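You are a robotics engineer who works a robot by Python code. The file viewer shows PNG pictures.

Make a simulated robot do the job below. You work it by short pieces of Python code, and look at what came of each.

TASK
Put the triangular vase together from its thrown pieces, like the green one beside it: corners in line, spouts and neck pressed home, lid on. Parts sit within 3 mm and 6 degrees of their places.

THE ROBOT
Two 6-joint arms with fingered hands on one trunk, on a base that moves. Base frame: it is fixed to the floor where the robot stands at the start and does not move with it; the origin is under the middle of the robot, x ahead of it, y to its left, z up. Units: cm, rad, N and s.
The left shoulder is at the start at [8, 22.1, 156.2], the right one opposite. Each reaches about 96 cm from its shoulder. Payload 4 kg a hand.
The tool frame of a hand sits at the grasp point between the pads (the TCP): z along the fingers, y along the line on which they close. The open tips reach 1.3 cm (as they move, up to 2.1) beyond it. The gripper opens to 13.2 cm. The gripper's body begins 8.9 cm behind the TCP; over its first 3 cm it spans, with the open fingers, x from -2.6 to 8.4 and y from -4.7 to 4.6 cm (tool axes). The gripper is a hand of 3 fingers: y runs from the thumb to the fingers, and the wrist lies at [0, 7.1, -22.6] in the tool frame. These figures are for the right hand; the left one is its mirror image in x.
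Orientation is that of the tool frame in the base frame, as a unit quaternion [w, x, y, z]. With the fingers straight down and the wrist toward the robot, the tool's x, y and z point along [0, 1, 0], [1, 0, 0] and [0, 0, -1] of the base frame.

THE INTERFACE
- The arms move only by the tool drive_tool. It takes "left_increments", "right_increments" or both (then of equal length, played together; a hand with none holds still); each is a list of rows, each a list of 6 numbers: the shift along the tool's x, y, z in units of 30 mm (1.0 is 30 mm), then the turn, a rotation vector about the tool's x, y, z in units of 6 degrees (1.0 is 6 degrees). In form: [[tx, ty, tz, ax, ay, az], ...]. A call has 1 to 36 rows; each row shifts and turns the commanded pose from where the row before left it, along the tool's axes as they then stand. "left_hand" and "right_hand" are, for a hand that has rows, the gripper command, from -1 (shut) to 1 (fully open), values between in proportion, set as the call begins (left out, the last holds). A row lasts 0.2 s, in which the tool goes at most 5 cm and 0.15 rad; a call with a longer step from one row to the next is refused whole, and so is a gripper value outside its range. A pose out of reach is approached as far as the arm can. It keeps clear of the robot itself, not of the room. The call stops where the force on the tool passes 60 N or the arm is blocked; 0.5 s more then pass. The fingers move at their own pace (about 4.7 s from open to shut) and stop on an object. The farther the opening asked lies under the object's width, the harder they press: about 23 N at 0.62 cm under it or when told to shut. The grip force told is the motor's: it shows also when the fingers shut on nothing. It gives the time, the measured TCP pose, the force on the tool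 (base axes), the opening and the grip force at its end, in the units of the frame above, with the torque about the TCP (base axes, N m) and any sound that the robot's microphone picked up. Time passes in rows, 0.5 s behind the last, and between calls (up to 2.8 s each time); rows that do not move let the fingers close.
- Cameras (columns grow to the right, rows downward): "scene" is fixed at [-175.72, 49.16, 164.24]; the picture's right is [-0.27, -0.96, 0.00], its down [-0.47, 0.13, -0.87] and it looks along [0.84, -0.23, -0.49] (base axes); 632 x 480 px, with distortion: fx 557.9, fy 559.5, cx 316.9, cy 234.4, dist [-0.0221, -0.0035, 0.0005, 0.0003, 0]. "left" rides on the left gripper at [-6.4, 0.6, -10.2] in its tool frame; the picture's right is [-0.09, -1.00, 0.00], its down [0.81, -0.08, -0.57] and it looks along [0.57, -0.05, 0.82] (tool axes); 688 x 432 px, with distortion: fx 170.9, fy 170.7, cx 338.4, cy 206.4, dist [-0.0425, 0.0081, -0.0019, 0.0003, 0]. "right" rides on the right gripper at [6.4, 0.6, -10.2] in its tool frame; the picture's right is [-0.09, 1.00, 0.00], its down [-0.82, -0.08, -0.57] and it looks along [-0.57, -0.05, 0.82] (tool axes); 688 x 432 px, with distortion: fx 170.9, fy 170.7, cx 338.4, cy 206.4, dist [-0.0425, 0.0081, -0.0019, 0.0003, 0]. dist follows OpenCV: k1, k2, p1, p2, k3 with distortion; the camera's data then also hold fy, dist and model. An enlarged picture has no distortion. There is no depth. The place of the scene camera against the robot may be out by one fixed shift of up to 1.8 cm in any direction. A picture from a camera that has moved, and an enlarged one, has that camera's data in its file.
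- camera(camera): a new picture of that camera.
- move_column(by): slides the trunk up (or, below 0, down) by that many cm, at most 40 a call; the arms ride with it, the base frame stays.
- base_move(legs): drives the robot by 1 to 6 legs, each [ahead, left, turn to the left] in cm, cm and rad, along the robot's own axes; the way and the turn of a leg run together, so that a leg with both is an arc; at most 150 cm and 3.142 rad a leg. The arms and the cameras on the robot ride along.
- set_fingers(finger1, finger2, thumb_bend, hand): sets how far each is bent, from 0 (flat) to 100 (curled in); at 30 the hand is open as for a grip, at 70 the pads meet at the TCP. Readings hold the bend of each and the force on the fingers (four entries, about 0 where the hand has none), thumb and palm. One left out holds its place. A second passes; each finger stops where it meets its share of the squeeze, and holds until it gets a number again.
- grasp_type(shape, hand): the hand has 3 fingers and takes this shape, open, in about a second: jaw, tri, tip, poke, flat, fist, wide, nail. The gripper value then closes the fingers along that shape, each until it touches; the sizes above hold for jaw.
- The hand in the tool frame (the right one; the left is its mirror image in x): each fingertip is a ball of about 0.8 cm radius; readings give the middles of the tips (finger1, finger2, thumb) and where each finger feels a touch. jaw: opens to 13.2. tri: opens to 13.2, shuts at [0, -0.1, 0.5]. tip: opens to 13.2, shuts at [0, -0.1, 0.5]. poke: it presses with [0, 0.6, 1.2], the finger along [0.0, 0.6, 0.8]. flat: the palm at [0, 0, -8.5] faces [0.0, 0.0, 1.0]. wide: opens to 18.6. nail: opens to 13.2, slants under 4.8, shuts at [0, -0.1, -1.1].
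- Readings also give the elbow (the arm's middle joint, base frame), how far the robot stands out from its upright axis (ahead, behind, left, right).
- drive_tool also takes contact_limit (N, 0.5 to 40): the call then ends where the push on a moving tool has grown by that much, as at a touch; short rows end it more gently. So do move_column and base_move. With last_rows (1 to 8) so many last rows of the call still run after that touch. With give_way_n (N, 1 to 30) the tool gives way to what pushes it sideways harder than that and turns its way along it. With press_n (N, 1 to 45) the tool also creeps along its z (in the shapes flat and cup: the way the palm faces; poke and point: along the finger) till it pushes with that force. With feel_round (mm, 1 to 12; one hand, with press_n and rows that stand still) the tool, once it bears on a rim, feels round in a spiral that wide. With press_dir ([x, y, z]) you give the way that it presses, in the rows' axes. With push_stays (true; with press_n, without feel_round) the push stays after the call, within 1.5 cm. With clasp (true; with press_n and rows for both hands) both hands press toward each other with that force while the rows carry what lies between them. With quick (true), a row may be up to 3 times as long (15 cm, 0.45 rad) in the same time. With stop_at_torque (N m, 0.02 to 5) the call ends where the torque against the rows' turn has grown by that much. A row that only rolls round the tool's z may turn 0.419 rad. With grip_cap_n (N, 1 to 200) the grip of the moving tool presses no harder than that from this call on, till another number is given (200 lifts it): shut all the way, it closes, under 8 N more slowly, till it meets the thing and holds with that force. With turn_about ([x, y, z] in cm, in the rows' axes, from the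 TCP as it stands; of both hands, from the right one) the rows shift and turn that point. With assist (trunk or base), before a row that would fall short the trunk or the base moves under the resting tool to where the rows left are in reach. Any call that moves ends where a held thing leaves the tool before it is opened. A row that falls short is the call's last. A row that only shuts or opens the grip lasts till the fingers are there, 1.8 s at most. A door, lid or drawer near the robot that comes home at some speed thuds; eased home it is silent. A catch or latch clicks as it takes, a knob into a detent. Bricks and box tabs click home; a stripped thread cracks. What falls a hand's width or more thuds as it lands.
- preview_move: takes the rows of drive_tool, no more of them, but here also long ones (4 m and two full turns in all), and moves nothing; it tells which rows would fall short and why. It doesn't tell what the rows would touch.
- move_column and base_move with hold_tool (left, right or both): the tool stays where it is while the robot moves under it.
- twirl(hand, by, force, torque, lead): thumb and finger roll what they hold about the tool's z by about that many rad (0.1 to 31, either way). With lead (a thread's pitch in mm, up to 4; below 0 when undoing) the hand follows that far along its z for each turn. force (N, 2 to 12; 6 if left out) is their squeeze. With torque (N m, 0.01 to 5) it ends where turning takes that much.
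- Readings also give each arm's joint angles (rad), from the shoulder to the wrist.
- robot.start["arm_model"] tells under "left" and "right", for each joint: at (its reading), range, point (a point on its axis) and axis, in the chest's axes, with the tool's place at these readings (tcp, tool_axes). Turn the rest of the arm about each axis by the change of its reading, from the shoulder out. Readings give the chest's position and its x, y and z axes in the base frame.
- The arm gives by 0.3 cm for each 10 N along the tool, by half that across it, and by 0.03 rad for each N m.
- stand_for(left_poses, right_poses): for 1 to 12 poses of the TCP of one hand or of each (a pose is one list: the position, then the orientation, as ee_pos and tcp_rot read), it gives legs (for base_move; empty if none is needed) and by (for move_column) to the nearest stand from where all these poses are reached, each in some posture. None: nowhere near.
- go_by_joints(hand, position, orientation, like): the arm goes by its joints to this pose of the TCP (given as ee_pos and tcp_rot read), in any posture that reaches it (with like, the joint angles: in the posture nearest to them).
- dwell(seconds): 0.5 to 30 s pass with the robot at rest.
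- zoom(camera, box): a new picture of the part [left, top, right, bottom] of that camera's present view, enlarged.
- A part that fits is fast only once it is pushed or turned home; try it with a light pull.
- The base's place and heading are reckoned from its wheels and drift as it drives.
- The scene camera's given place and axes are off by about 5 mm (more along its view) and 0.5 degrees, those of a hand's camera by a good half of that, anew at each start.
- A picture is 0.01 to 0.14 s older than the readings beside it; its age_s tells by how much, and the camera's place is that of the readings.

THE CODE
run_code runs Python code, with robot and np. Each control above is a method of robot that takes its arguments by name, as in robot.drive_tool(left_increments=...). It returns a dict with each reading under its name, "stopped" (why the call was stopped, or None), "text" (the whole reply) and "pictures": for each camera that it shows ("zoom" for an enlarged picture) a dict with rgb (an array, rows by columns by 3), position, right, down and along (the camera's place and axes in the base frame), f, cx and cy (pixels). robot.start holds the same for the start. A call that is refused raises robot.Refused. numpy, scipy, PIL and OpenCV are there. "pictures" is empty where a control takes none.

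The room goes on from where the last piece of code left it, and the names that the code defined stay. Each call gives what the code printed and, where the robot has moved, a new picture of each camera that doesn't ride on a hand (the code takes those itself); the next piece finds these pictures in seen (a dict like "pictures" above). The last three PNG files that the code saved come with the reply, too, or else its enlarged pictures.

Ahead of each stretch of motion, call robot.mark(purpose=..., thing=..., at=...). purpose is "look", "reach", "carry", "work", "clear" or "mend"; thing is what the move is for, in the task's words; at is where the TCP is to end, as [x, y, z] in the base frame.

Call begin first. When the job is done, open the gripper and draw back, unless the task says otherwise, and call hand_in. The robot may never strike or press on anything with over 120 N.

Request:
begin()

```text
The code runs in /workdir/runs/start0.
time: 0.0
left_ee_pos: [72.91, 22.19, 103.13]
left_tcp_rot: [0.174, 0.685, 0.686, 0.175]
left_ft_force: [0.6, 0.8, 0.0]
left_torque: [0.05, -0.01, 0.02]
left_finger_gap: 13.17
left_gripper_force: 0.1
left_shape: jaw
left_bend: [30.0, 30.0, 30.0]
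left_finger forces: [0.1, 0.1, 0.1, 0.1, 0.0, 0.0]
left_fingertips: [[-1.27, 7.35, 0.56], [1.16, 7.47, 0.47], [-0.03, -7.49, 0.42]]
left_joint angles: [0.0, 0.641, 0.0, 0.988, 0.0, -1.824, 0.0]
left_elbow: [33.4, 22.2, 128.47]
right_ee_pos: [56.59, 4.03, 98.57]
right_tcp_rot: [-0.001, 0.707, 0.707, -0.001]
right_ft_force: [-0.2, -0.6, 0.7]
right_torque: [-0.01, -0.02, 0.0]
right_finger_gap: 13.19
right_gripper_force: 0.0
right_shape: jaw
right_bend: [30.0, 30.0, 30.0]
right_finger forces: [0.0, 0.0, 0.0, 0.0, 0.1, 0.0]
right_fingertips: [[1.26, 7.37, 0.57], [-1.16, 7.38, 0.45], [-0.08, -7.48, 0.44]]
right_joint angles: [-0.442, 0.742, 0.0, 0.653, 0.309, -2.021, 0.487]
right_elbow: [33.46, -9.9, 131.22]
trunk travel left (down, up): [-81.5, 2.5]
robot x, y, heading: [0.07, 0.12, -0.001]
stands out: [80.7, 29.0, 29.4, 31.5]
chest position: [0.58, 0.12, 156.28]
chest axes: [[1.0, 0.0, -0.0035], [0.0, 1.0, -0.0008], [0.0035, 0.0008, 1.0]]
at 0 s; pictures: scene
```

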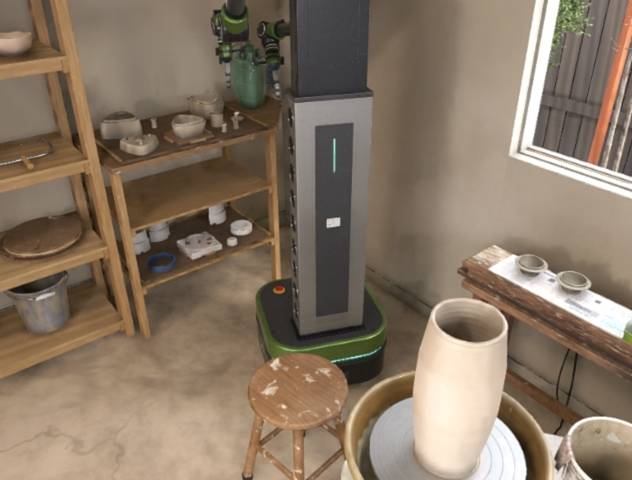

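```python
from PIL import Image
import json
def sv(p,name):
    Image.fromarray(p['rgb']).save(name)
r=robot.zoom(camera='scene',box=[90,30,290,182])
p=r['pictures']['zoom']; sv(p,'z0.png'); print({k:v for k,v in p.items() if k!='rgb'}, p['rgb'].shape)
Z0=p
r=robot.camera(camera='left'); L0=r['pictures']['left']; sv(L0,'l0.png'); print({k:v for k,v in L0.items() if k!='rgb'})
r=robot.camera(camera='right'); R0=r['pictures']['right']; sv(R0,'r0.png'); print({k:v for k,v in R0.items() if k!='rgb'})
print(robot.start.keys())
print(robot.start['arm_model'])
```

```text
{'position': array([-175.72,   49.16,  164.24]), 'right': array([-0.2653, -0.9642,  0.    ]), 'down': array([-0.4747,  0.1306, -0.8704]), 'along': array([ 0.8392, -0.2309, -0.4923]), 'f': 1743.6, 'cx': 715.4, 'cy': 642.2, 'age_s': 0.096} (479, 632, 3)
{'position': array([ 68.51,  15.78, 112.36]), 'right': array([-0.8746, -0.0928, -0.4759]), 'down': array([-0.3417,  0.8144,  0.469 ]), 'along': array([ 0.344 ,  0.5729, -0.744 ]), 'f': 170.9, 'cx': 338.4, 'cy': 206.4, 'fy': 170.7, 'dist': array([-0.0425,  0.0081, -0.0019,  0.0003,  0.    ]), 'model': 'radial', 'age_s': 0.091}
{'position': array([ 57.21,  10.55, 108.86]), 'right': array([ 9.957e-01, -9.290e-02, -8.000e-04]), 'down': array([-0.0755, -0.8141,  0.5757]), 'along': array([-0.0541, -0.5732, -0.8176]), 'f': 170.9, 'cx': 338.4, 'cy': 206.4, 'fy': 170.7, 'dist': array([-0.0425,  0.0081, -0.0019,  0.0003,  0.    ]), 'model': 'radial', 'age_s': 0.092}
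dict_keys(['stopped', 'text', 'time', 'left_ee_pos', 'left_tcp_rot', 'left_ft_force', 'left_torque', 'left_finger_gap', 'left_gripper_force', 'left_shape', 'left_bend', 'left_finger forces', 'left_fingertips', 'left_joint angles', 'left_elbow', 'right_ee_pos', 'right_tcp_rot', 'right_ft_force', 'right_torque', 'right_finger_gap', 'right_gripper_force', 'right_shape', 'right_bend', 'right_finger forces', 'right_fingertips', 'right_joint angles', 'right_elbow', 'trunk travel left (down, up)', 'robot x, y, heading', 'stands out', 'chest position', 'chest axes', 'pictures', 'arm_model'])
{'left': {'at': [0.0, 0.64036, 0.0, 0.98786, 0.0, -1.82387, 0.00017], 'range': [[-1.8675, 1.8675], [-1.15192, 2.16421], [0.0, 0.0], [0.03491, 2.56563], [-2.86234, 2.86234], [-2.00713, 2.00713], [-3.00197, 3.00197]], 'point': [[7.41, 21.96, 10.42], [7.45, 21.96, 0.06], [14.2, 21.97, -8.94], [32.99, 21.99, -27.65], [44.15, 21.99, -30.78], [67.36, 21.99, -29.36], [66.02, 21.99, -36.23]], 'axis': [[-0.0035, -0.0008, 1.0], [0.0, -1.0, -0.0008], [0.0, 0.0, 0.0], [0.0, -1.0, -0.0008], [-0.9981, 0.0, -0.0609], [0.0, -1.0, -0.0007], [0.191, -0.0007, 0.9816]], 'slides': [False, False, False, False, False, False, False], 'tcp': [72.11, 22.01, -52.52], 'tool_axes': [[-0.0003, 1.0, 0.0008], [0.8747, -0.0001, 0.4846], [0.4846, 0.0008, -0.8747]]}, 'right': {'at': [-0.44174, 0.74229, 0.0, 0.65188, 0.30927, -2.02161, 0.4866], 'range': [[-1.8675, 1.8675], [-1.15192, 2.16421], [0.0, 0.0], [0.03491, 2.56563], [-2.86234, 2.86234], [-2.00713, 2.00713], [-3.00197, 3.00197]], 'point': [[7.41, -22.21, 10.38], [7.45, -22.2, 0.02], [14.35, -18.94, -8.24], [32.98, -10.15, -24.95], [42.13, -5.82, -30.57], [62.84, 3.97, -34.57], [58.38, 3.97, -39.96]], 'axis': [[0.0035, 0.0008, -1.0], [0.4276, -0.904, 0.0008], [0.0, 0.0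, 0.0], [0.4276, -0.904, 0.0008], [0.8905, 0.4211, -0.1722], [0.36, -0.8837, -0.299], [-0.6383, 0.0004, -0.7698]], 'slides': [False, False, False, False, False, False, False], 'tcp': [55.91, 3.98, -57.18], 'tool_axes': [[-0.0001, 1.0, 0.0006], [1.0, 0.0001, 0.0059], [0.0059, 0.0006, -1.0]]}}
at 0 s; pictures: z0.png, l0.png, r0.png
```

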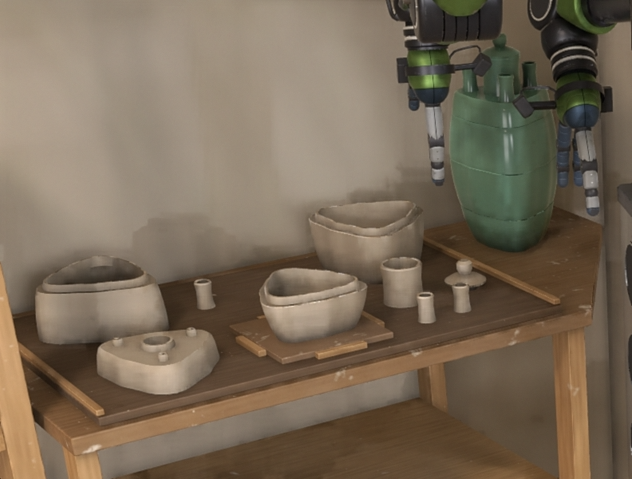

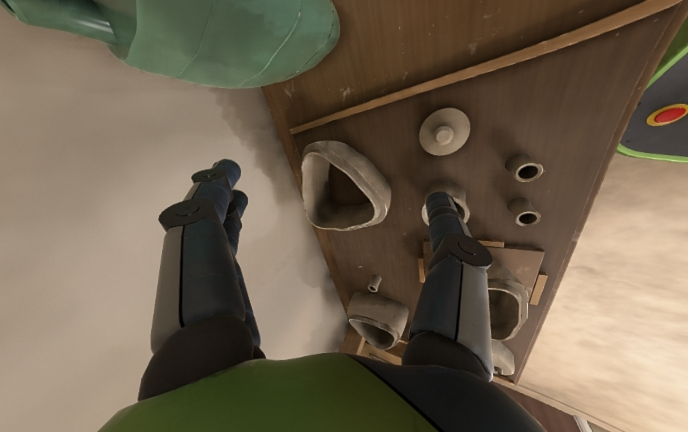

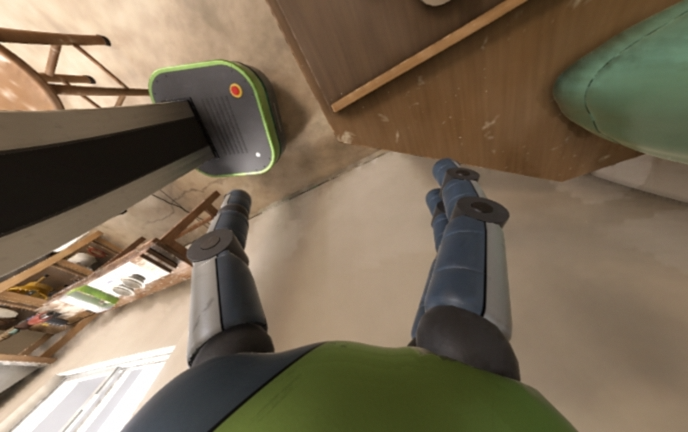

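```python
def zoom(cam,box,name=None):
    r=robot.zoom(camera=cam,box=box); p=r['pictures']['zoom']
    if name: sv(p,name)
    return p
Z1=zoom('scene',[95,95,175,156],'z1.png')
Z2=zoom('scene',[160,85,250,153],'z2.png')
Z3=zoom('scene',[200,35,305,115],'z3.png')
for Z in (Z1,Z2,Z3): print(Z['f'],Z['cx'],Z['cy'],Z['rgb'].shape)
```

```text
4346.0 1739.0 1089.0 (479, 632, 3)
3892.9 1099.1 1044.9 (479, 632, 3)
3314.4 700.0 1186.7 (479, 632, 3)
at 0 s; pictures: z1.png, z2.png, z3.png
```

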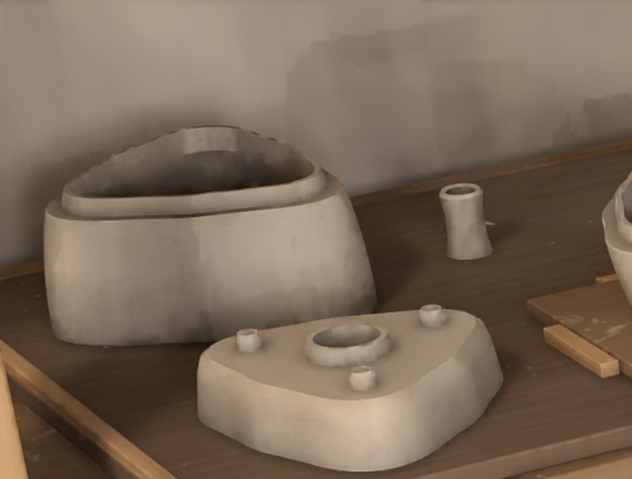

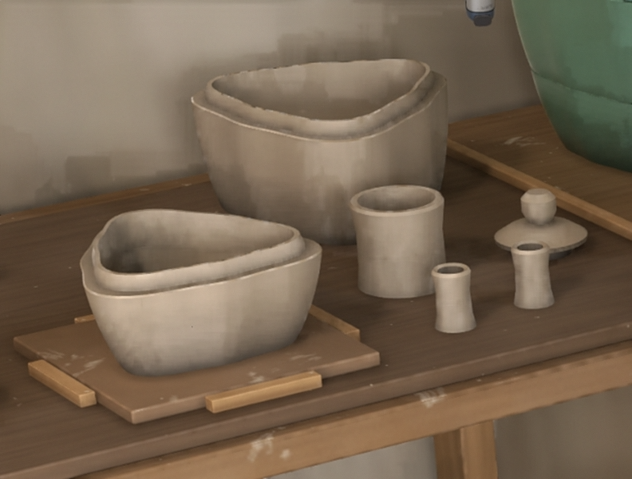

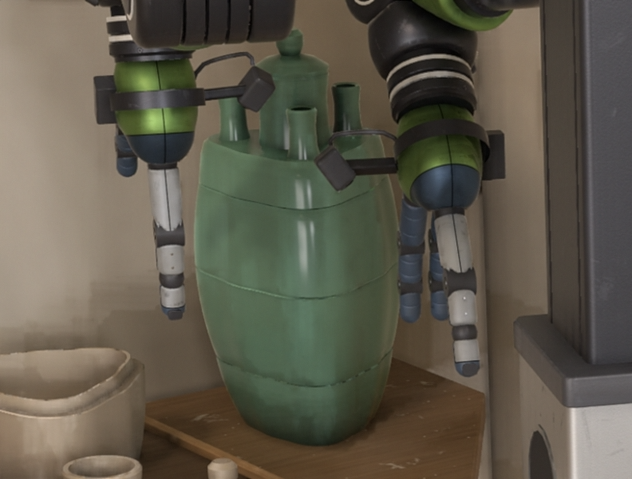

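```python
ZL1=zoom('left',[280,90,480,250],'zl1.png')
ZL2=zoom('left',[400,90,600,250],'zl2.png')
ZL3=zoom('left',[330,220,570,400],'zl3.png')
for Z in (ZL1,ZL2,ZL3): print({k:v for k,v in Z.items() if k!='rgb'},Z['rgb'].shape)
```

```text
{'position': array([ 68.51,  15.78, 112.36]), 'right': array([-0.8746, -0.0928, -0.4759]), 'down': array([-0.3417,  0.8144,  0.469 ]), 'along': array([ 0.344 ,  0.5729, -0.744 ]), 'f': 446.5, 'cx': 229.8, 'cy': 315.0, 'age_s': 0.091} (433, 688, 3)
{'position': array([ 68.51,  15.78, 112.36]), 'right': array([-0.8746, -0.0928, -0.4759]), 'down': array([-0.3417,  0.8144,  0.469 ]), 'along': array([ 0.344 ,  0.5729, -0.744 ]), 'f': 438.4, 'cx': -90.9, 'cy': 312.0, 'age_s': 0.091} (433, 688, 3)
{'position': array([ 68.51,  15.78, 112.36]), 'right': array([-0.8746, -0.0928, -0.4759]), 'down': array([-0.3417,  0.8144,  0.469 ]), 'along': array([ 0.344 ,  0.5729, -0.744 ]), 'f': 384.8, 'cx': 77.5, 'cy': -30.8, 'age_s': 0.091} (433, 688, 3)
at 0 s; pictures: zl1.png, zl2.png, zl3.png
```

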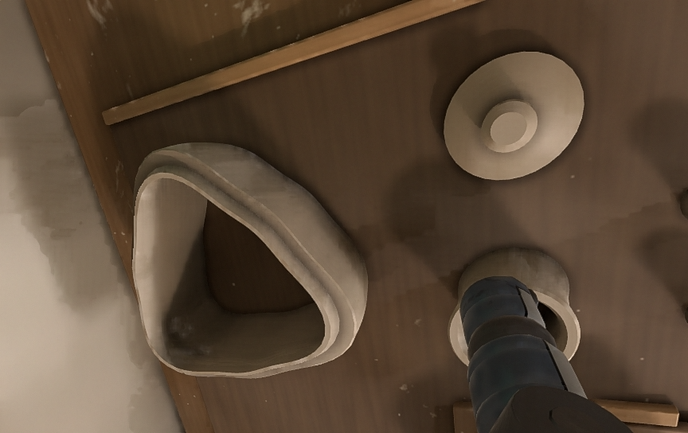

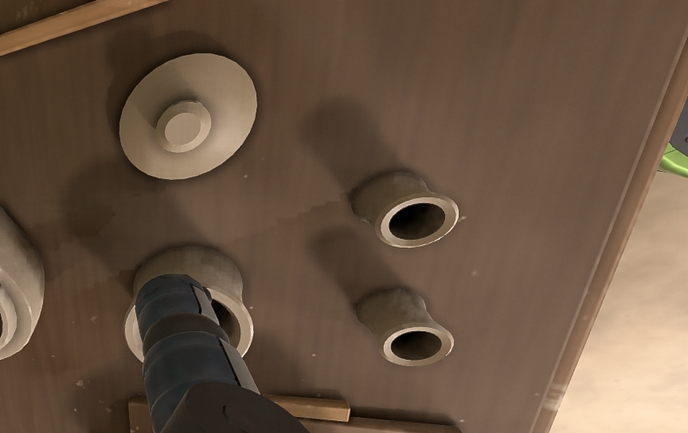

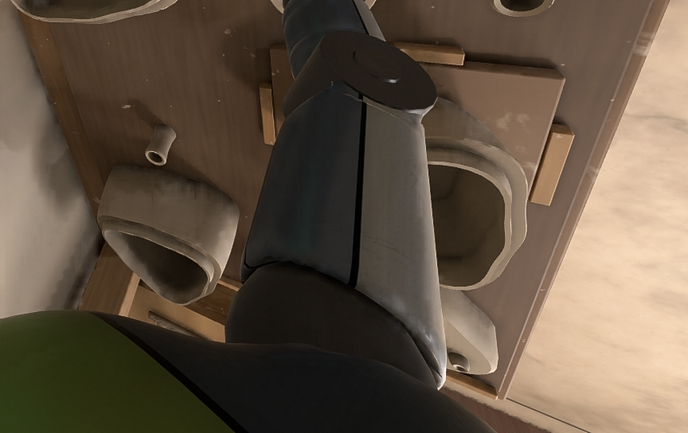

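```python
import cv2
from scipy.spatial.transform import Rotation as Rot
np.set_printoptions(precision=3,suppress=True,linewidth=160)
def camR(p): return np.array([p['right'],p['down'],p['along']],float).T
def ray(p,uv):
    u,v=uv
    if 'dist' in p and p['dist'] is not None:
        K=np.array([[p['f'],0,p['cx']],[0,p.get('fy',p['f']),p['cy']],[0,0,1]])
        x=cv2.undistortPointsIter(np.array([[[u,v]]],float),K,np.array(p['dist']),None,None,(3,100,1e-9))[0,0]
    else: x=[(u-p['cx'])/p['f'],(v-p['cy'])/p['f']]
    d=camR(p)@np.array([x[0],x[1],1.]); return np.array(p['position'],float),d/np.linalg.norm(d)
def proj(p,P):
    P=np.atleast_2d(np.array(P,float)); q=(P-np.array(p['position']))@camR(p)
    if 'dist' in p and p['dist'] is not None:
        K=np.array([[p['f'],0,p['cx']],[0,p.get('fy',p['f']),p['cy']],[0,0,1]])
        return cv2.projectPoints(q,np.zeros(3),np.zeros(3),K,np.array(p['dist']))[0][:,0]
    return np.c_[q[:,0]/q[:,2]*p['f']+p['cx'],q[:,1]/q[:,2]*p['f']+p['cy']]
def onz(p,uv,z):
    o,d=ray(p,uv); return o+d*(z-o[2])/d[2]
def tri(*obs):
    A=np.zeros((3,3));b=np.zeros(3);rs=[]
    for p,uv in obs:
        o,d=ray(p,uv);M=np.eye(3)-np.outer(d,d);A+=M;b+=M@o;rs.append((o,M))
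    X=np.linalg.solve(A,b); return X,[round(float(np.linalg.norm(M@(X-o))),2) for o,M in rs]
for n,o in dict(lid=[(Z2,(538,192)),(ZL1,(508,128))],sA=[(Z2,(531,247)),(ZL2,(418,221))],sB=[(Z2,(451,269)),(ZL2,(417,345))],sC=[(Z1,(461,190)),(ZL3,(156,157))],neck=[(Z2,(397,199)),(ZL1,(514,330))],
   batc=[(Z2,(380,352)),(ZL3,(564,78))],strip=[(Z0,(558,299)),(R0,(333,107))],strip2=[(Z0,(558,299)),(L0,(680,2))],stub=[(Z1,(362,370)),(ZL3,(459,366))]).items():
    print(n,*tri(*o))
```

```text
lid [67.463 19.145 89.482] [0.15, 0.15]
sA [58.401 20.929 88.852] [0.15, 0.15]
sB [55.493 26.028 88.741] [0.35, 0.35]
sC [68.679 54.853 88.273] [0.91, 0.91]
neck [63.848 27.922 90.581] [0.64, 0.64]
batc [49.742 31.183 85.871] [0.38, 0.38]
strip [56.344  8.404 86.36 ] [0.38, 0.38]
strip2 [56.818  8.498 86.069] [0.57, 0.57]
stub [39.64  60.091 88.676] [0.8, 0.8]
at 0 s; pictures: none, as the robot has not moved
```

```python
def ortho(p,z,x0,x1,y0,y1,s=8):
    # image: up = +x, left=+y
    xs=np.arange(x1,x0,-1/s); ys=np.arange(y1,y0,-1/s)
    X,Y=np.meshgrid(xs,ys,indexing='ij')
    P=np.c_[X.ravel(),Y.ravel(),np.full(X.size,z)]
    q=(P-np.array(p['position']))@camR(p)
    uv=proj(p,P).astype(np.float32); uv[q[:,2]<0.15*np.linalg.norm(q,axis=1)]=-1
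    im=cv2.remap(p['rgb'],uv[:,0].reshape(X.shape),uv[:,1].reshape(X.shape),cv2.INTER_CUBIC)
    return im
def grid(im,x0,x1,y0,y1,s,step=10):
    im=im.copy()
    for x in np.arange(np.ceil(x0/step)*step,x1,step):
        r=int((x1-x)*s); cv2.line(im,(0,r),(im.shape[1],r),(0,255,255),1); cv2.putText(im,'x%g'%x,(2,r-2),0,0.4,(255,255,0))
    for y in np.arange(np.ceil(y0/step)*step,y1,step):
        c=int((y1-y)*s); cv2.line(im,(c,0),(c,im.shape[0]),(0,255,255),1); cv2.putText(im,'y%g'%y,(c+2,10),0,0.4,(255,255,0))
    return im
b=(20,105,-15,95)
Image.fromarray(grid(ortho(Z0,85,*b),*b,8)).save('o1.png')
Image.fromarray(grid(ortho(L0,85,*b),*b,8)).save('o2.png')
Image.fromarray(grid(ortho(R0,85,*b),*b,8)).save('o3.png')
```

```text
at 0 s; pictures: o1.png, o2.png, o3.png
```

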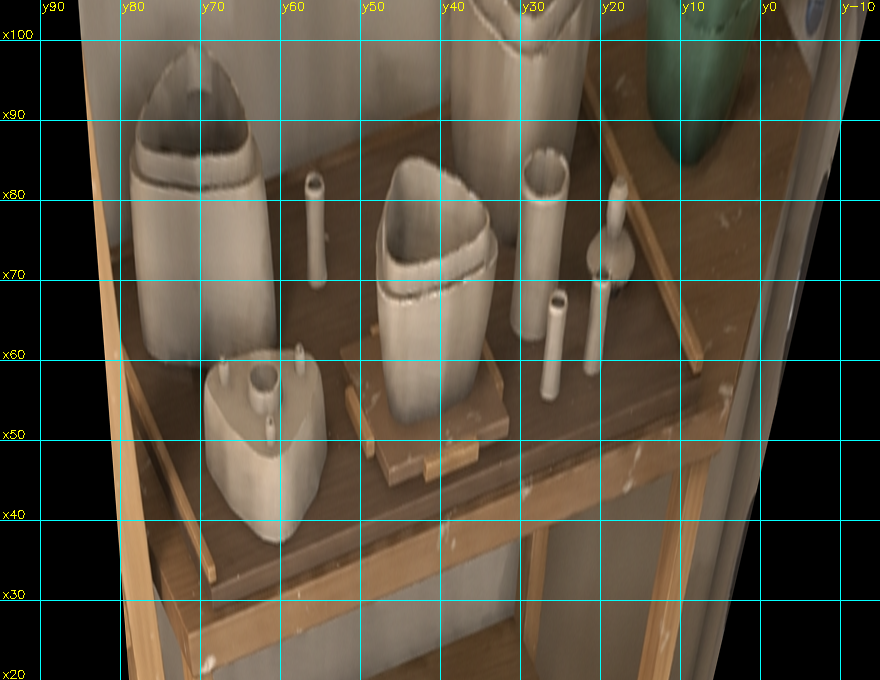

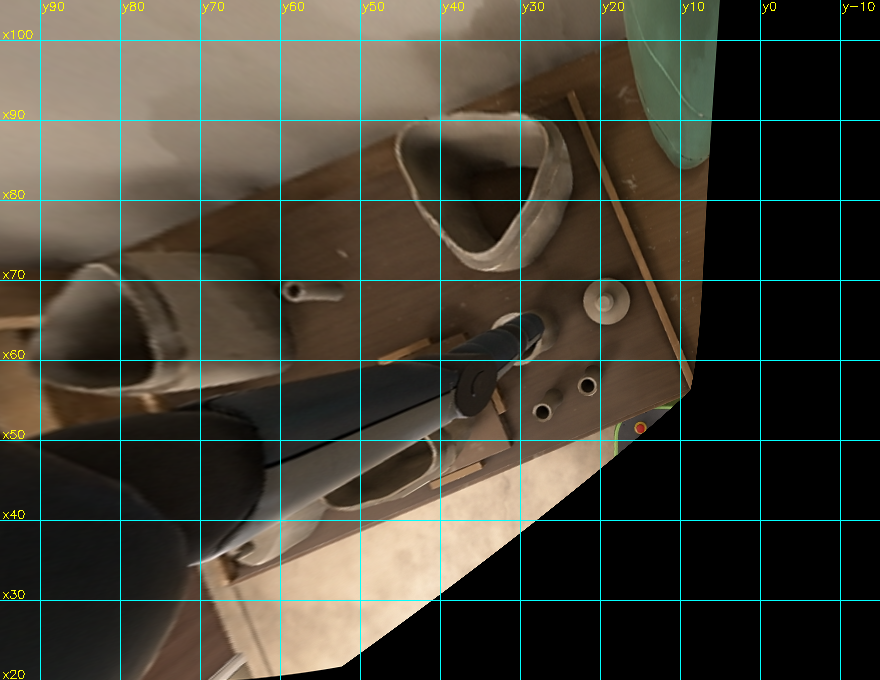

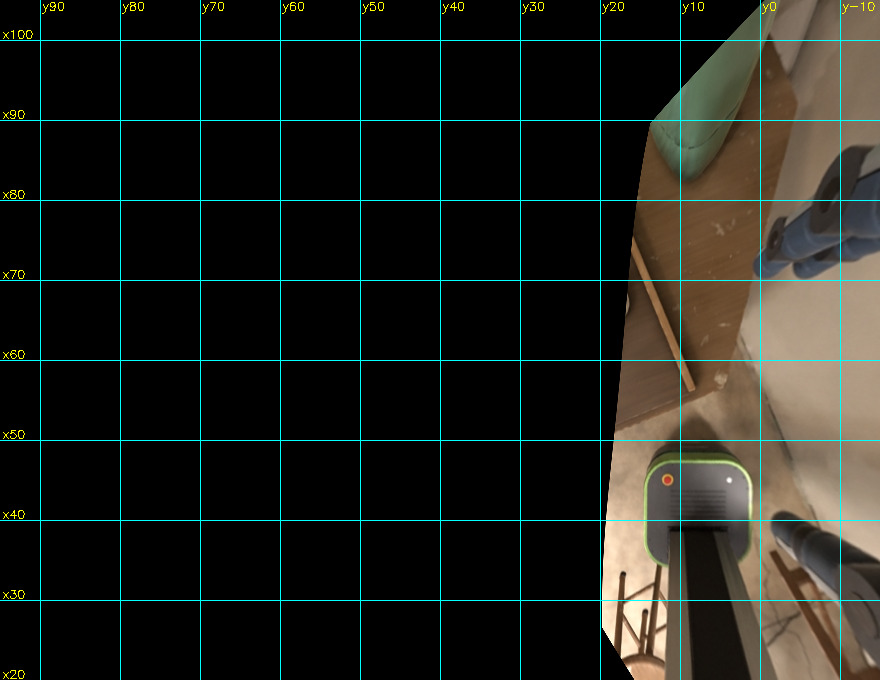

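```python
ZL4=zoom('left',[292,135,402,238],'a.png')
Z4=zoom('scene',[180,88,233,128],'b.png')
Z5=zoom('scene',[162,108,217,150],'c.png')
for Z in (ZL4,Z4,Z5): print(Z['f'],Z['cx'],Z['cy'],Z['rgb'].shape)
```

```text
711.3 307.6 300.3 (433, 688, 3)
6613.8 1628.7 1738.0 (479, 632, 3)
6334.7 1766.5 1436.3 (479, 632, 3)
at 0 s; pictures: a.png, b.png, c.png
```

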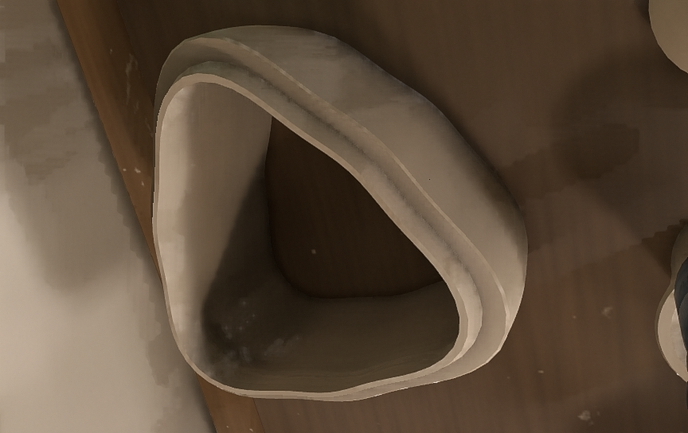

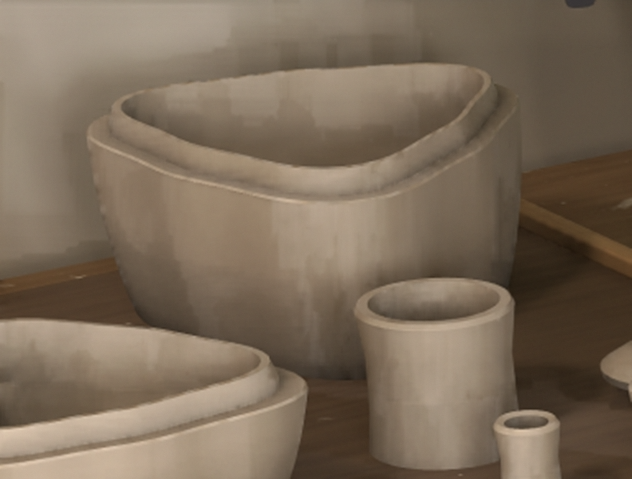

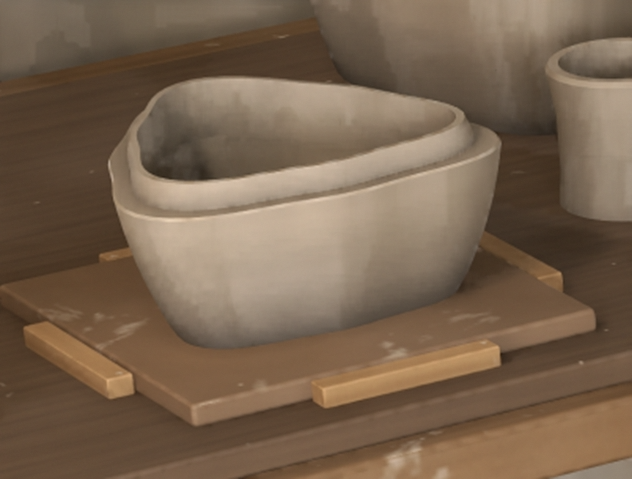

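```python
S=robot.start
def q2R(q): return Rot.from_quat([q[1],q[2],q[3],q[0]]).as_matrix()
def R2q(R):
    q=Rot.from_matrix(R).as_quat(); return [float(q[3]),float(q[0]),float(q[1]),float(q[2])]
def tips(r,h): return np.array(r[h+'_ee_pos'])+np.array(r[h+'_fingertips'])@q2R(r[h+'_tcp_rot']).T
Z6=zoom('scene',[212,50,292,105])
im=Z6['rgb'].copy()
im=cv2.resize(im,None,fx=2,fy=2,interpolation=cv2.INTER_CUBIC)
for h in ('left','right'):
    T=tips(S,h); print(T)
    for t,uv in zip(T,proj(Z6,T)):
        rad=0.8*Z6['f']/((t-Z6['position'])@Z6['along'])
        cv2.circle(im,(int(uv[0]*2+.5),int(uv[1]*2+.5)),int(rad*2),(255,0,0),1); print(uv,rad)
Image.fromarray(im).save('a.png')
im=cv2.resize(L0['rgb'],None,fx=2,fy=2,interpolation=cv2.INTER_CUBIC)
for t,uv in zip(tips(S,'left'),proj(L0,tips(S,'left'))):
    cv2.circle(im,(int(uv[0]*2+.5),int(uv[1]*2+.5)),24,(255,0,0),1)
Image.fromarray(im).save('b.png')
print(S['left_ee_pos'],S['left_tcp_rot'],S['left_joint angles'])
```

```text
[[ 79.635  20.928 106.151]
 [ 79.694  23.358 106.29 ]
 [ 66.533  22.153  99.18 ]]
[115.126 165.654] 14.076741163555997
[ 71.867 165.579] 14.109588552200266
[133.666 349.304] 14.533995267864679
[[63.958  5.29  97.979]
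 [63.969  2.87  98.099]
 [49.109  3.95  98.151]]
[445.151 361.187] 14.395467545658839
[487.798 355.863] 14.365522100705784
[524.029 429.805] 15.155913049113028
[72.91, 22.19, 103.13] [0.174, 0.685, 0.686, 0.175] [0.0, 0.641, 0.0, 0.988, 0.0, -1.824, 0.0]
at 0 s; pictures: a.png, b.png
```

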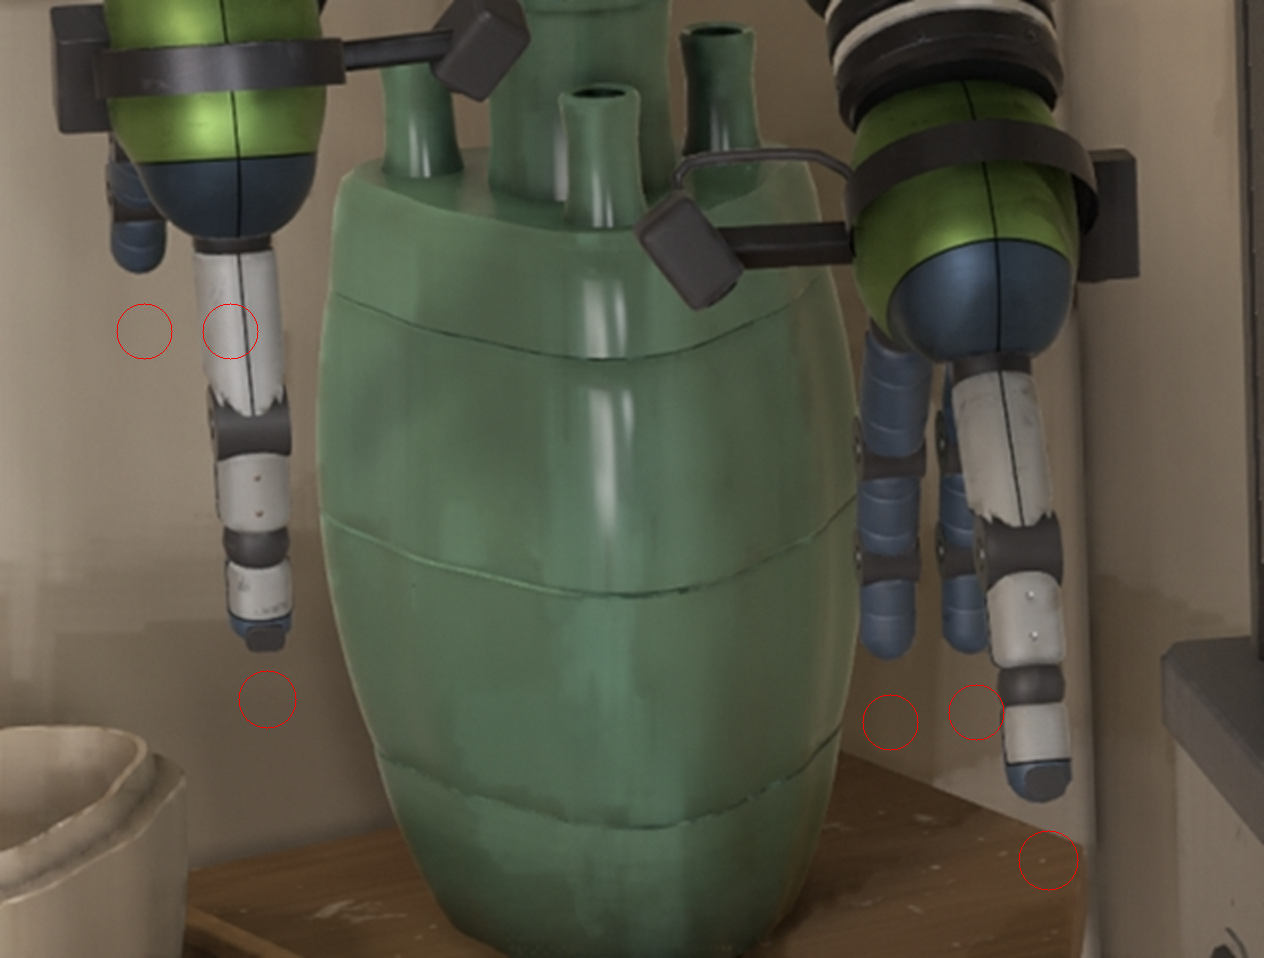

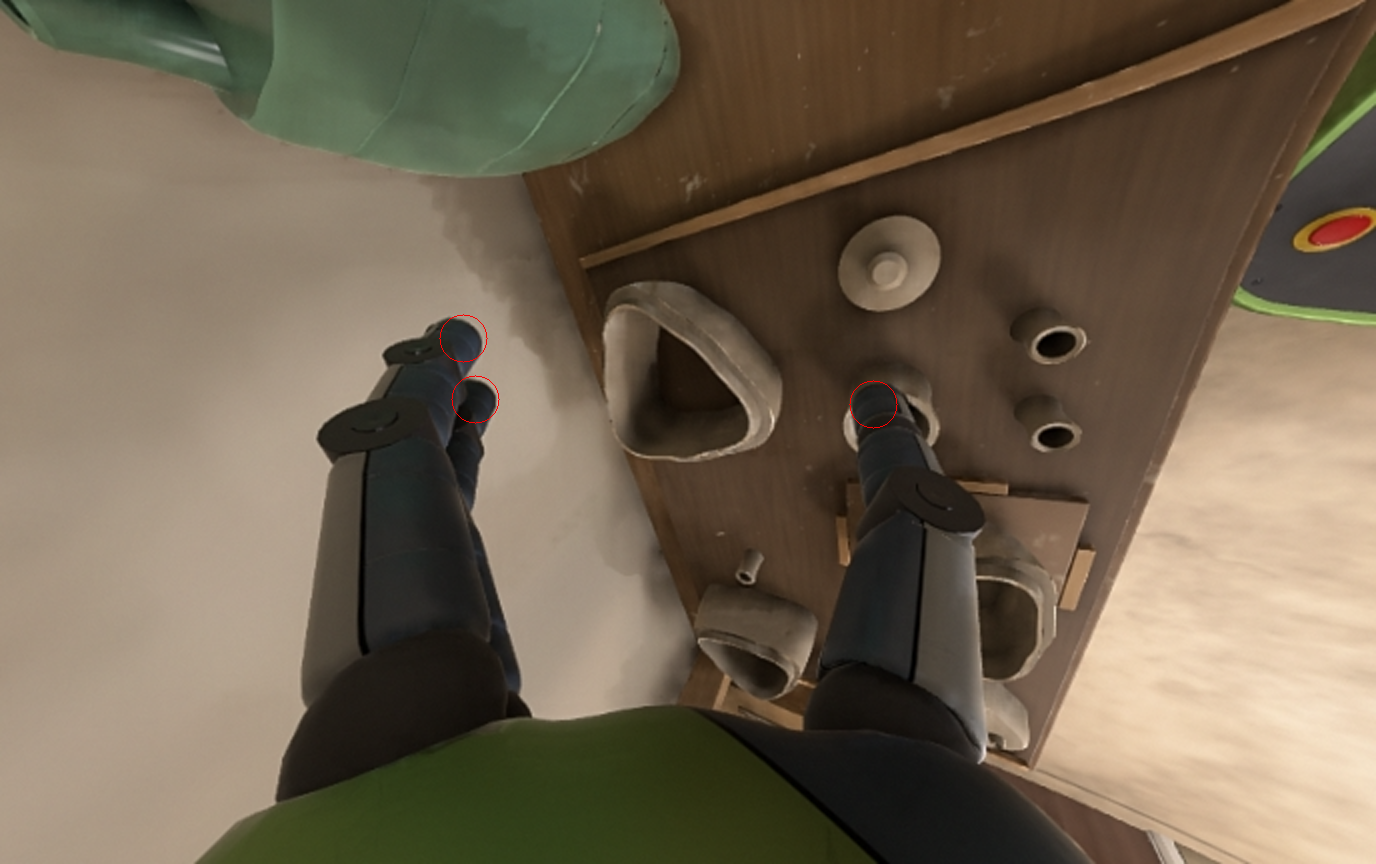

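```python
ZF1=zoom('left',[185,145,285,225],'a.png')
ZF2=zoom('left',[395,170,495,240],'b.png')
ZR1=zoom('right',[200,80,500,250],'c.png')
print(proj(ZF1,tips(S,'left')),proj(ZF2,tips(S,'left')),proj(ZR1,tips(S,'right')))
print(ZF1['f'],ZF2['f'],ZR1['f'])
```

```text
[[ 330.644  133.178]
 [ 365.176  296.059]
 [1418.647  308.911]] [[-960.869   -3.144]
 [-921.411  182.974]
 [ 282.354  197.66 ]] [[551.462 230.053]
 [534.771 297.842]
 [101.224 305.879]]
894.4 1022.0 375.6
at 0 s; pictures: a.png, b.png, c.png
```

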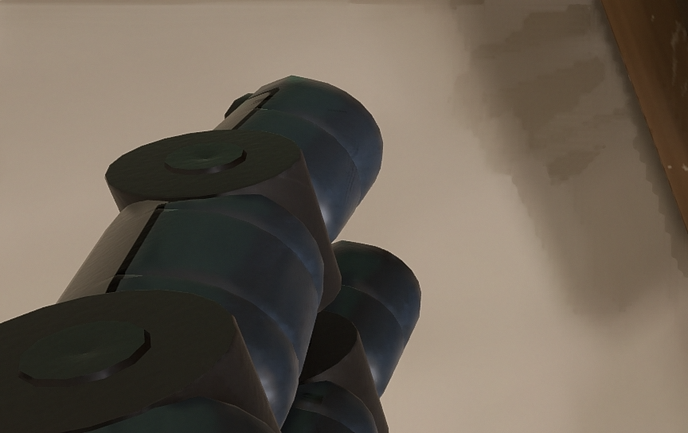

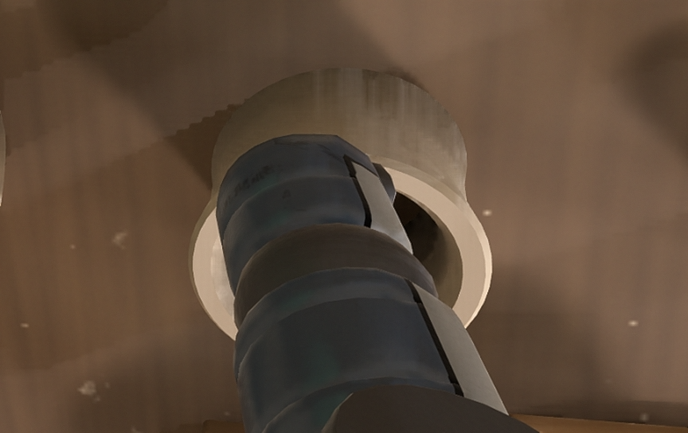

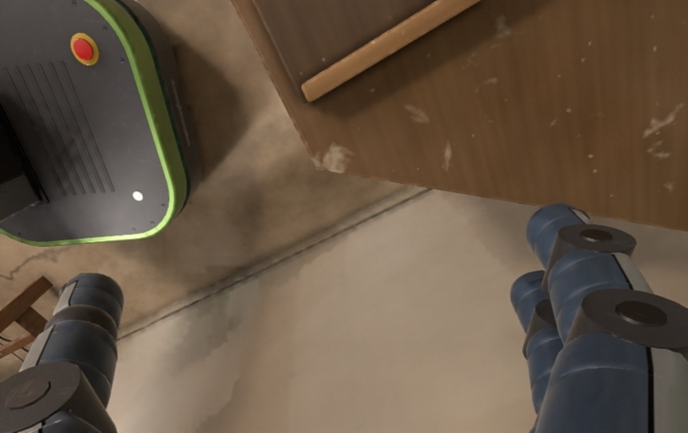

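```python
from scipy.optimize import least_squares
def corr(p,c):
    q=dict(p); R=camR(p)
    u,s,vt=np.linalg.svd(R); R=u@vt
    q['position']=np.array(p['position'])+R@c[:3]
    R2=R@Rot.from_rotvec(c[3:6]).as_matrix()
    q['right'],q['down'],q['along']=R2.T
    return q
nomL=np.array([[-1.2,7.4,.5],[1.2,7.4,.5],[0,-7.5,.42]]); nomR=nomL*[-1,1,1]
TL=np.array(S['left_ee_pos'])+nomL@q2R(S['left_tcp_rot']).T; TR=np.array(S['right_ee_pos'])+nomR@q2R(S['right_tcp_rot']).T
known=[('s',Z6,(69,122.5),TL[1]),('s',Z6,(130.5,309.5),TL[2]),('s',Z6,(444,315.5),TR[0]),('s',Z6,(485,312.5),TR[1]),('s',Z6,(519,385),TR[2]),
 ('l',ZF1,(316,142),TL[0]),('l',ZF1,(364,297),TL[1]),('l',ZF2,(296,205),TL[2])]
shared=dict(lid=[('s',Z2,(538,192)),('l',ZL1,(508,128))],sA=[('s',Z2,(531,247)),('l',ZL2,(418,221))],sB=[('s',Z2,(451,269)),('l',ZL2,(417,345))],sC=[('s',Z1,(461,190)),('l',ZL3,(156,157))],neck=[('s',Z2,(397,199)),('l',ZL1,(514,330))],
   batc=[('s',Z2,(380,352)),('l',ZL3,(564,78))],stub=[('s',Z1,(362,370)),('l',ZL3,(459,366))])
names=list(shared)
def res(x):
    C={'s':x[:6],'l':x[6:12]}; r=[]
    for c,p,uv,P in known:
        o,d=ray(corr(p,C[c]),uv); r+=list(np.cross(P-o,d)/0.1)
    for i,n in enumerate(names):
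        P=x[12+3*i:15+3*i]
        for c,p,uv in shared[n]:
            o,d=ray(corr(p,C[c]),uv); r+=list(np.cross(P-o,d)/0.06)
    r+=list(x[:3]/1.1)+list(x[3:6]/0.007)+list(x[6:9]/0.2)+list(x[9:12]/0.004)
    return np.array(r)
x0=np.r_[np.zeros(12),np.concatenate([tri(*[(p,uv) for c,p,uv in shared[n]])[0] for n in names])]
sol=least_squares(res,x0); CS=sol.x[:6].copy(); CL=sol.x[6:12].copy()
print(CS,CL,sol.cost)
for i,n in enumerate(names): print(n,sol.x[12+3*i:15+3*i])
print(sol.fun)
```

```text
[ 0.226  0.65   0.058 -0.007 -0.001  0.001] [-0.05  -0.03   0.149 -0.001  0.001 -0.   ] 10.812352099907187
lid [67.413 19.356 87.058]
sA [57.593 21.231 86.731]
sB [54.537 26.492 86.79 ]
sC [68.508 55.462 86.773]
neck [63.445 28.454 88.532]
batc [48.639 31.719 84.086]
stub [38.835 60.658 87.439]
[-0.2   -0.283 -0.766  0.152  1.863 -0.203 -0.142 -0.248 -0.355  0.078 -0.233  0.448  0.08  -0.275  0.465  0.36  -0.562  0.178  0.047 -0.373 -0.383  0.291
  0.529  0.21  -0.182  0.112 -0.621  0.648 -0.1   -0.045 -0.162  0.101 -0.528  0.509 -0.052 -0.231  0.024 -0.03   0.081 -0.078  0.002  0.044 -0.028  0.136
 -0.079  0.155 -0.021 -0.033  0.53  -1.063  1.982 -2.218  0.231  0.606 -0.199  0.3   -0.627  0.597  0.033 -0.405  0.023 -0.079  0.053 -0.081 -0.028  0.047
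  0.205  0.591  0.052 -0.984 -0.106  0.145 -0.249 -0.152  0.747 -0.204  0.219 -0.087]
at 0 s; pictures: none, as the robot has not moved
```

```python
cs=lambda p:corr(p,CS); cl=lambda p:corr(p,CL)
# lip top outer edge, ring1
pl=[(200,73),(230,80),(265,100),(300,124),(340,156),(375,185),(405,222),(440,260),(462,295),(468,325),(462,352),(445,368),(410,377),(370,384),(330,394),(280,393),(235,392),(205,378),(180,350),(166,305),(157,250),(153,200),(154,150),(160,110),(175,83)]
ps=[(112,107),(125,94),(160,86),(220,78),(290,69),(360,65),(430,63),(470,66),(490,77),(488,92),(460,118),(425,140),(390,158),(350,168),(300,169),(250,162),(200,148),(160,134),(125,121)]
from scipy.spatial import cKDTree
def densify(P,n=20,closed=True):
    P=np.array(P); Q=np.vstack([P,P[:1]]) if closed else P
    return np.vstack([np.linspace(Q[i],Q[i+1],n,endpoint=False) for i in range(len(Q)-1)])
for z in np.arange(90,94,.25):
    A=densify([onz(cl(ZL4),u,z) for u in pl]);B=np.array([onz(cs(Z4),u,z) for u in ps])
    print(z,np.sqrt((cKDTree(A).query(B)[0]**2).mean()).round(2))
# board height: spout B bottom front edge
for z in (82.6,82.8,83,83.2): print(z,onz(cs(Z2),(456,327),z),onz(cs(Z2),(534,303),z),onz(cs(Z1),(469,253),z))
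```

```text
90.0 2.75
90.25 2.21
90.5 1.69
90.75 1.15
91.0 0.6
91.25 0.11
91.5 0.54
91.75 1.1
92.0 1.66
92.25 2.2
92.5 2.71
92.75 3.22
93.0 3.74
93.25 4.2
93.5 4.69
93.75 5.2
82.6 [56.03  26.355 82.6  ] [59.166 21.09  82.6  ] [70.146 55.587 82.6  ]
82.8 [55.457 26.411 82.8  ] [58.586 21.158 82.8  ] [69.539 55.57  82.8  ]
83 [54.885 26.467 83.   ] [58.005 21.227 83.   ] [68.931 55.554 83.   ]
83.2 [54.312 26.523 83.2  ] [57.425 21.296 83.2  ] [68.324 55.538 83.2  ]
at 0 s; pictures: none, as the robot has not moved
```

```python
def shape(th,R,ph,e): 
    return R*(1+sum(ek*np.cos(3*(k+1)*(th-ph)) for k,ek in enumerate(e)))
def fit3(P,e=None,n=2,ph0=None):
    P=np.array(P)[:,:2]; c=P.mean(0)
    best=None
    for p0 in ([0,0.5,1.0,1.5] if ph0 is None else [ph0]):
        def f(x):
            d=P-x[:2]; return np.hypot(*d.T)-shape(np.arctan2(d[:,1],d[:,0]),x[2],x[3],x[4:] if e is None else e)
        s=least_squares(f,np.r_[c,6,p0,[0.12]+[0]*(n-1) if e is None else []])
        if (e is not None or s.x[4]>0) and (best is None or s.cost<best.cost): best=s
    return best.x,best.fun
A=np.array([onz(cl(ZL4),u,91.27) for u in pl])
for n in (1,2,3):
    x,f=fit3(A,n=n); print(x,np.degrees(x[3]),f.std())
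b=(69,89,21,41)
Image.fromarray(grid(ortho(cl(ZL4),91.27,*b,s=40),*b,40,step=2)).save('a.png')
Z7=zoom('scene',[97,106,147,144],'b.png')
Z8=zoom('scene',[116,126,164,162],'c.png')
```

```text
[79.92  31.22   6.771  1.103  0.158] 63.20837041299368 0.17917241471870568
[79.918 31.221  6.762  1.099  0.152  0.036] 62.95277162390929 0.05549343097808673
[79.918 31.221  6.762  1.099  0.152  0.036 -0.   ] 62.95301149061081 0.05549105363819978
at 0 s; pictures: a.png, b.png, c.png
```

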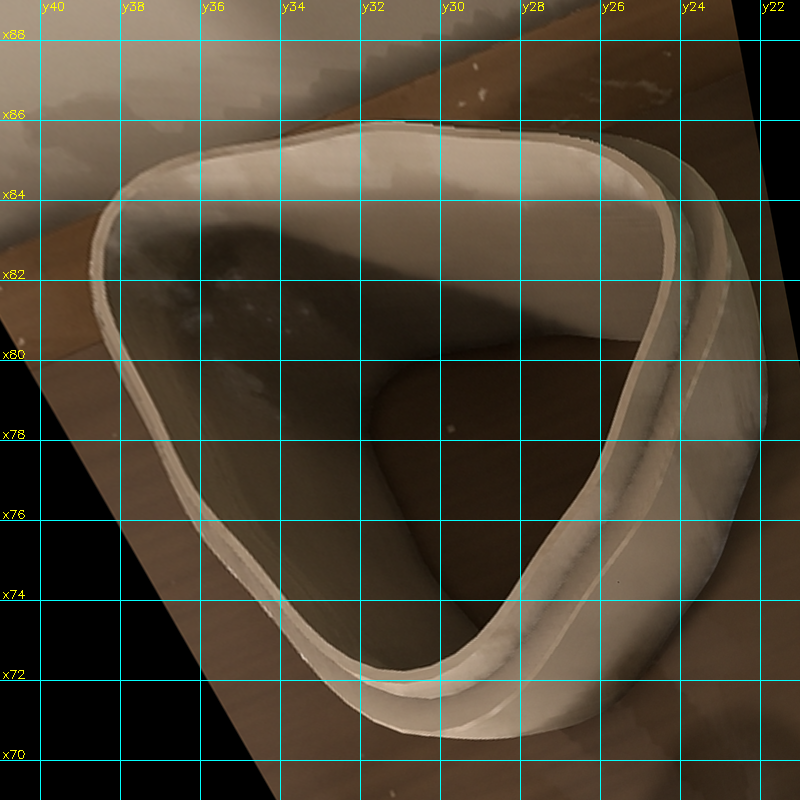

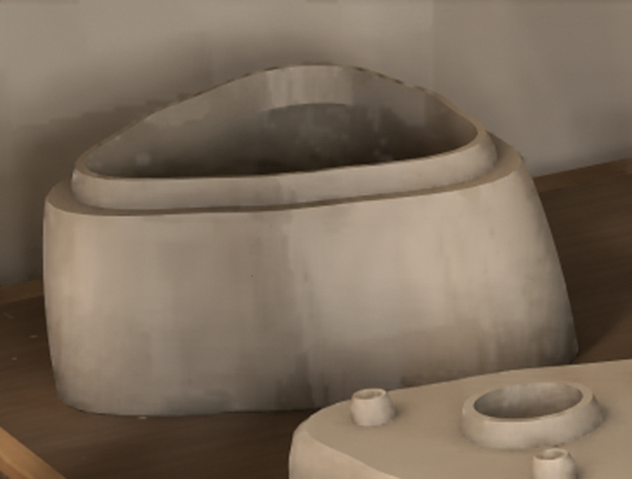

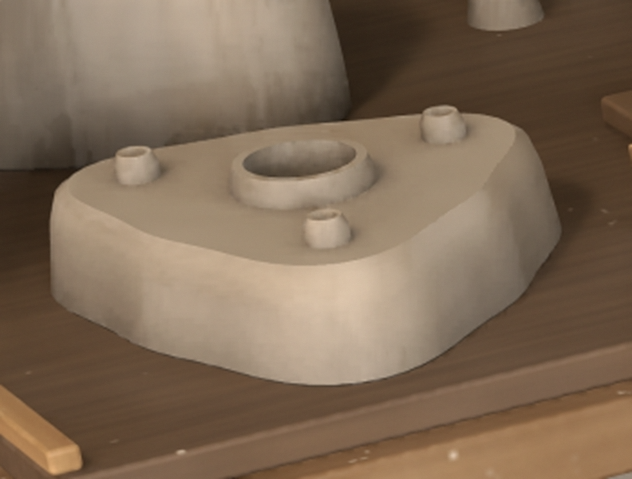

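```python
E=[0.152,0.036]
def outline(c,R,ph,z,e=E,n=120):
    th=np.linspace(0,2*np.pi,n,endpoint=False); r=shape(th,R,ph,e)
    return np.c_[c[0]+r*np.cos(th),c[1]+r*np.sin(th),np.full(n,z)]
def draw(p,curves,name,s=2,cols=None):
    im=cv2.resize(p['rgb'],None,fx=s,fy=s,interpolation=cv2.INTER_CUBIC)
    for i,C in enumerate(curves):
        C=np.atleast_2d(C)
        ok=((C-p['position'])@p['along'])>0.5
        if not ok.any(): continue
        for uv in proj(p,C[ok]):
            if abs(uv).max()<1e4: cv2.circle(im,(int(round((uv[0]+.5)*s-.5)),int(round((uv[1]+.5)*s-.5))),1,(cols or [(255,0,0),(0,255,0),(0,128,255),(255,255,0),(255,0,255),(0,255,255)])[i%(len(cols) if cols else 6)],-1)
    Image.fromarray(im).save(name)
foot_lip=[(130,130),(145,108),(165,87),(200,77),(250,78),(310,81),(360,85),(420,96),(455,106),(464,117),(450,130),(410,143),(350,160),(300,171),(240,180),(190,184),(150,179),(135,165)]
r2_lip=[(74,168),(90,147),(130,123),(180,99),(230,81),(280,67),(320,64),(360,69),(410,85),(455,106),(480,124),(484,138),(465,151),(420,162),(350,170),(280,175),(200,178),(120,180),(85,177)]
sh_top=[(70,183),(85,166),(180,141),(240,131),(320,123),(400,115),(470,113),(505,119),(516,132),(505,158),(480,190),(440,220),(400,246),(360,261),(310,266),(260,261),(200,250),(145,235),(100,212),(77,198)]
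for nm,p,pts,zs in (('foot',Z5,foot_lip,(89.5,89.75,90,90.25)),('r2',Z7,r2_lip,(90.75,91,91.27,91.5)),('sh',Z8,sh_top,(86.25,86.5,86.75))):
    for z in zs:
        x,f=fit3([onz(cs(p),u,z) for u in pts],e=E); print(nm,z,x,np.degrees(x[3]).round(1),f.std().round(3))
# bottoms
for nm,p,pts,z,ph in (('foot',Z5,[(180,339),(210,348),(250,346),(300,337),(350,327),(400,311),(440,299),(458,288)],84.1,None),
   ('r2',Z7,[(58,397),(80,410),(130,415),(200,415),(270,412),(315,407),(570,362),(578,348)],83.1,None),
   ('sh',Z8,[(53,300),(90,322),(140,346),(200,363),(270,380),(330,386),(390,379),(430,363),(480,328),(525,293),(550,258),(561,235)],83.1,None)):
    x,f=fit3([onz(cs(p),u,z) for u in pts],e=E); print(nm,'bottom',z,x,np.degrees(x[3]).round(1),f.std().round(3))
ZL5=zoom('left',[340,280,420,355],'a.png'); ZL6=zoom('left',[465,250,555,385],'b.png')
```

```text
foot 89.5 [56.133 42.095  5.846  2.514] 144.1 0.095
foot 89.75 [55.35  42.118  5.827  2.514] 144.1 0.095
foot 90 [54.568 42.141  5.807  2.514] 144.1 0.094
foot 90.25 [53.785 42.165  5.787  2.514] 144.1 0.094
r2 90.75 [63.943 68.727  5.993 -0.058] -3.4 0.09
r2 91 [63.12  68.659  5.972 -0.058] -3.4 0.09
r2 91.27 [62.231 68.586  5.95  -0.058] -3.4 0.089
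r2 91.5 [61.474 68.524  5.931 -0.058] -3.4 0.089
sh 86.25 [45.221 61.471  6.215  1.172] 67.1 0.092
sh 86.5 [44.506 61.431  6.195  1.172] 67.1 0.092
sh 86.75 [43.791 61.391  6.175  1.172] 67.1 0.091
foot bottom 84.1 [53.224 42.254  5.094  2.527] 144.8 0.032
r2 bottom 83.1 [64.61  68.773  7.749  2.063] 118.2 0.086
sh bottom 83.1 [44.598 61.422  7.086  1.194] 68.4 0.032
at 0 s; pictures: a.png, b.png
```

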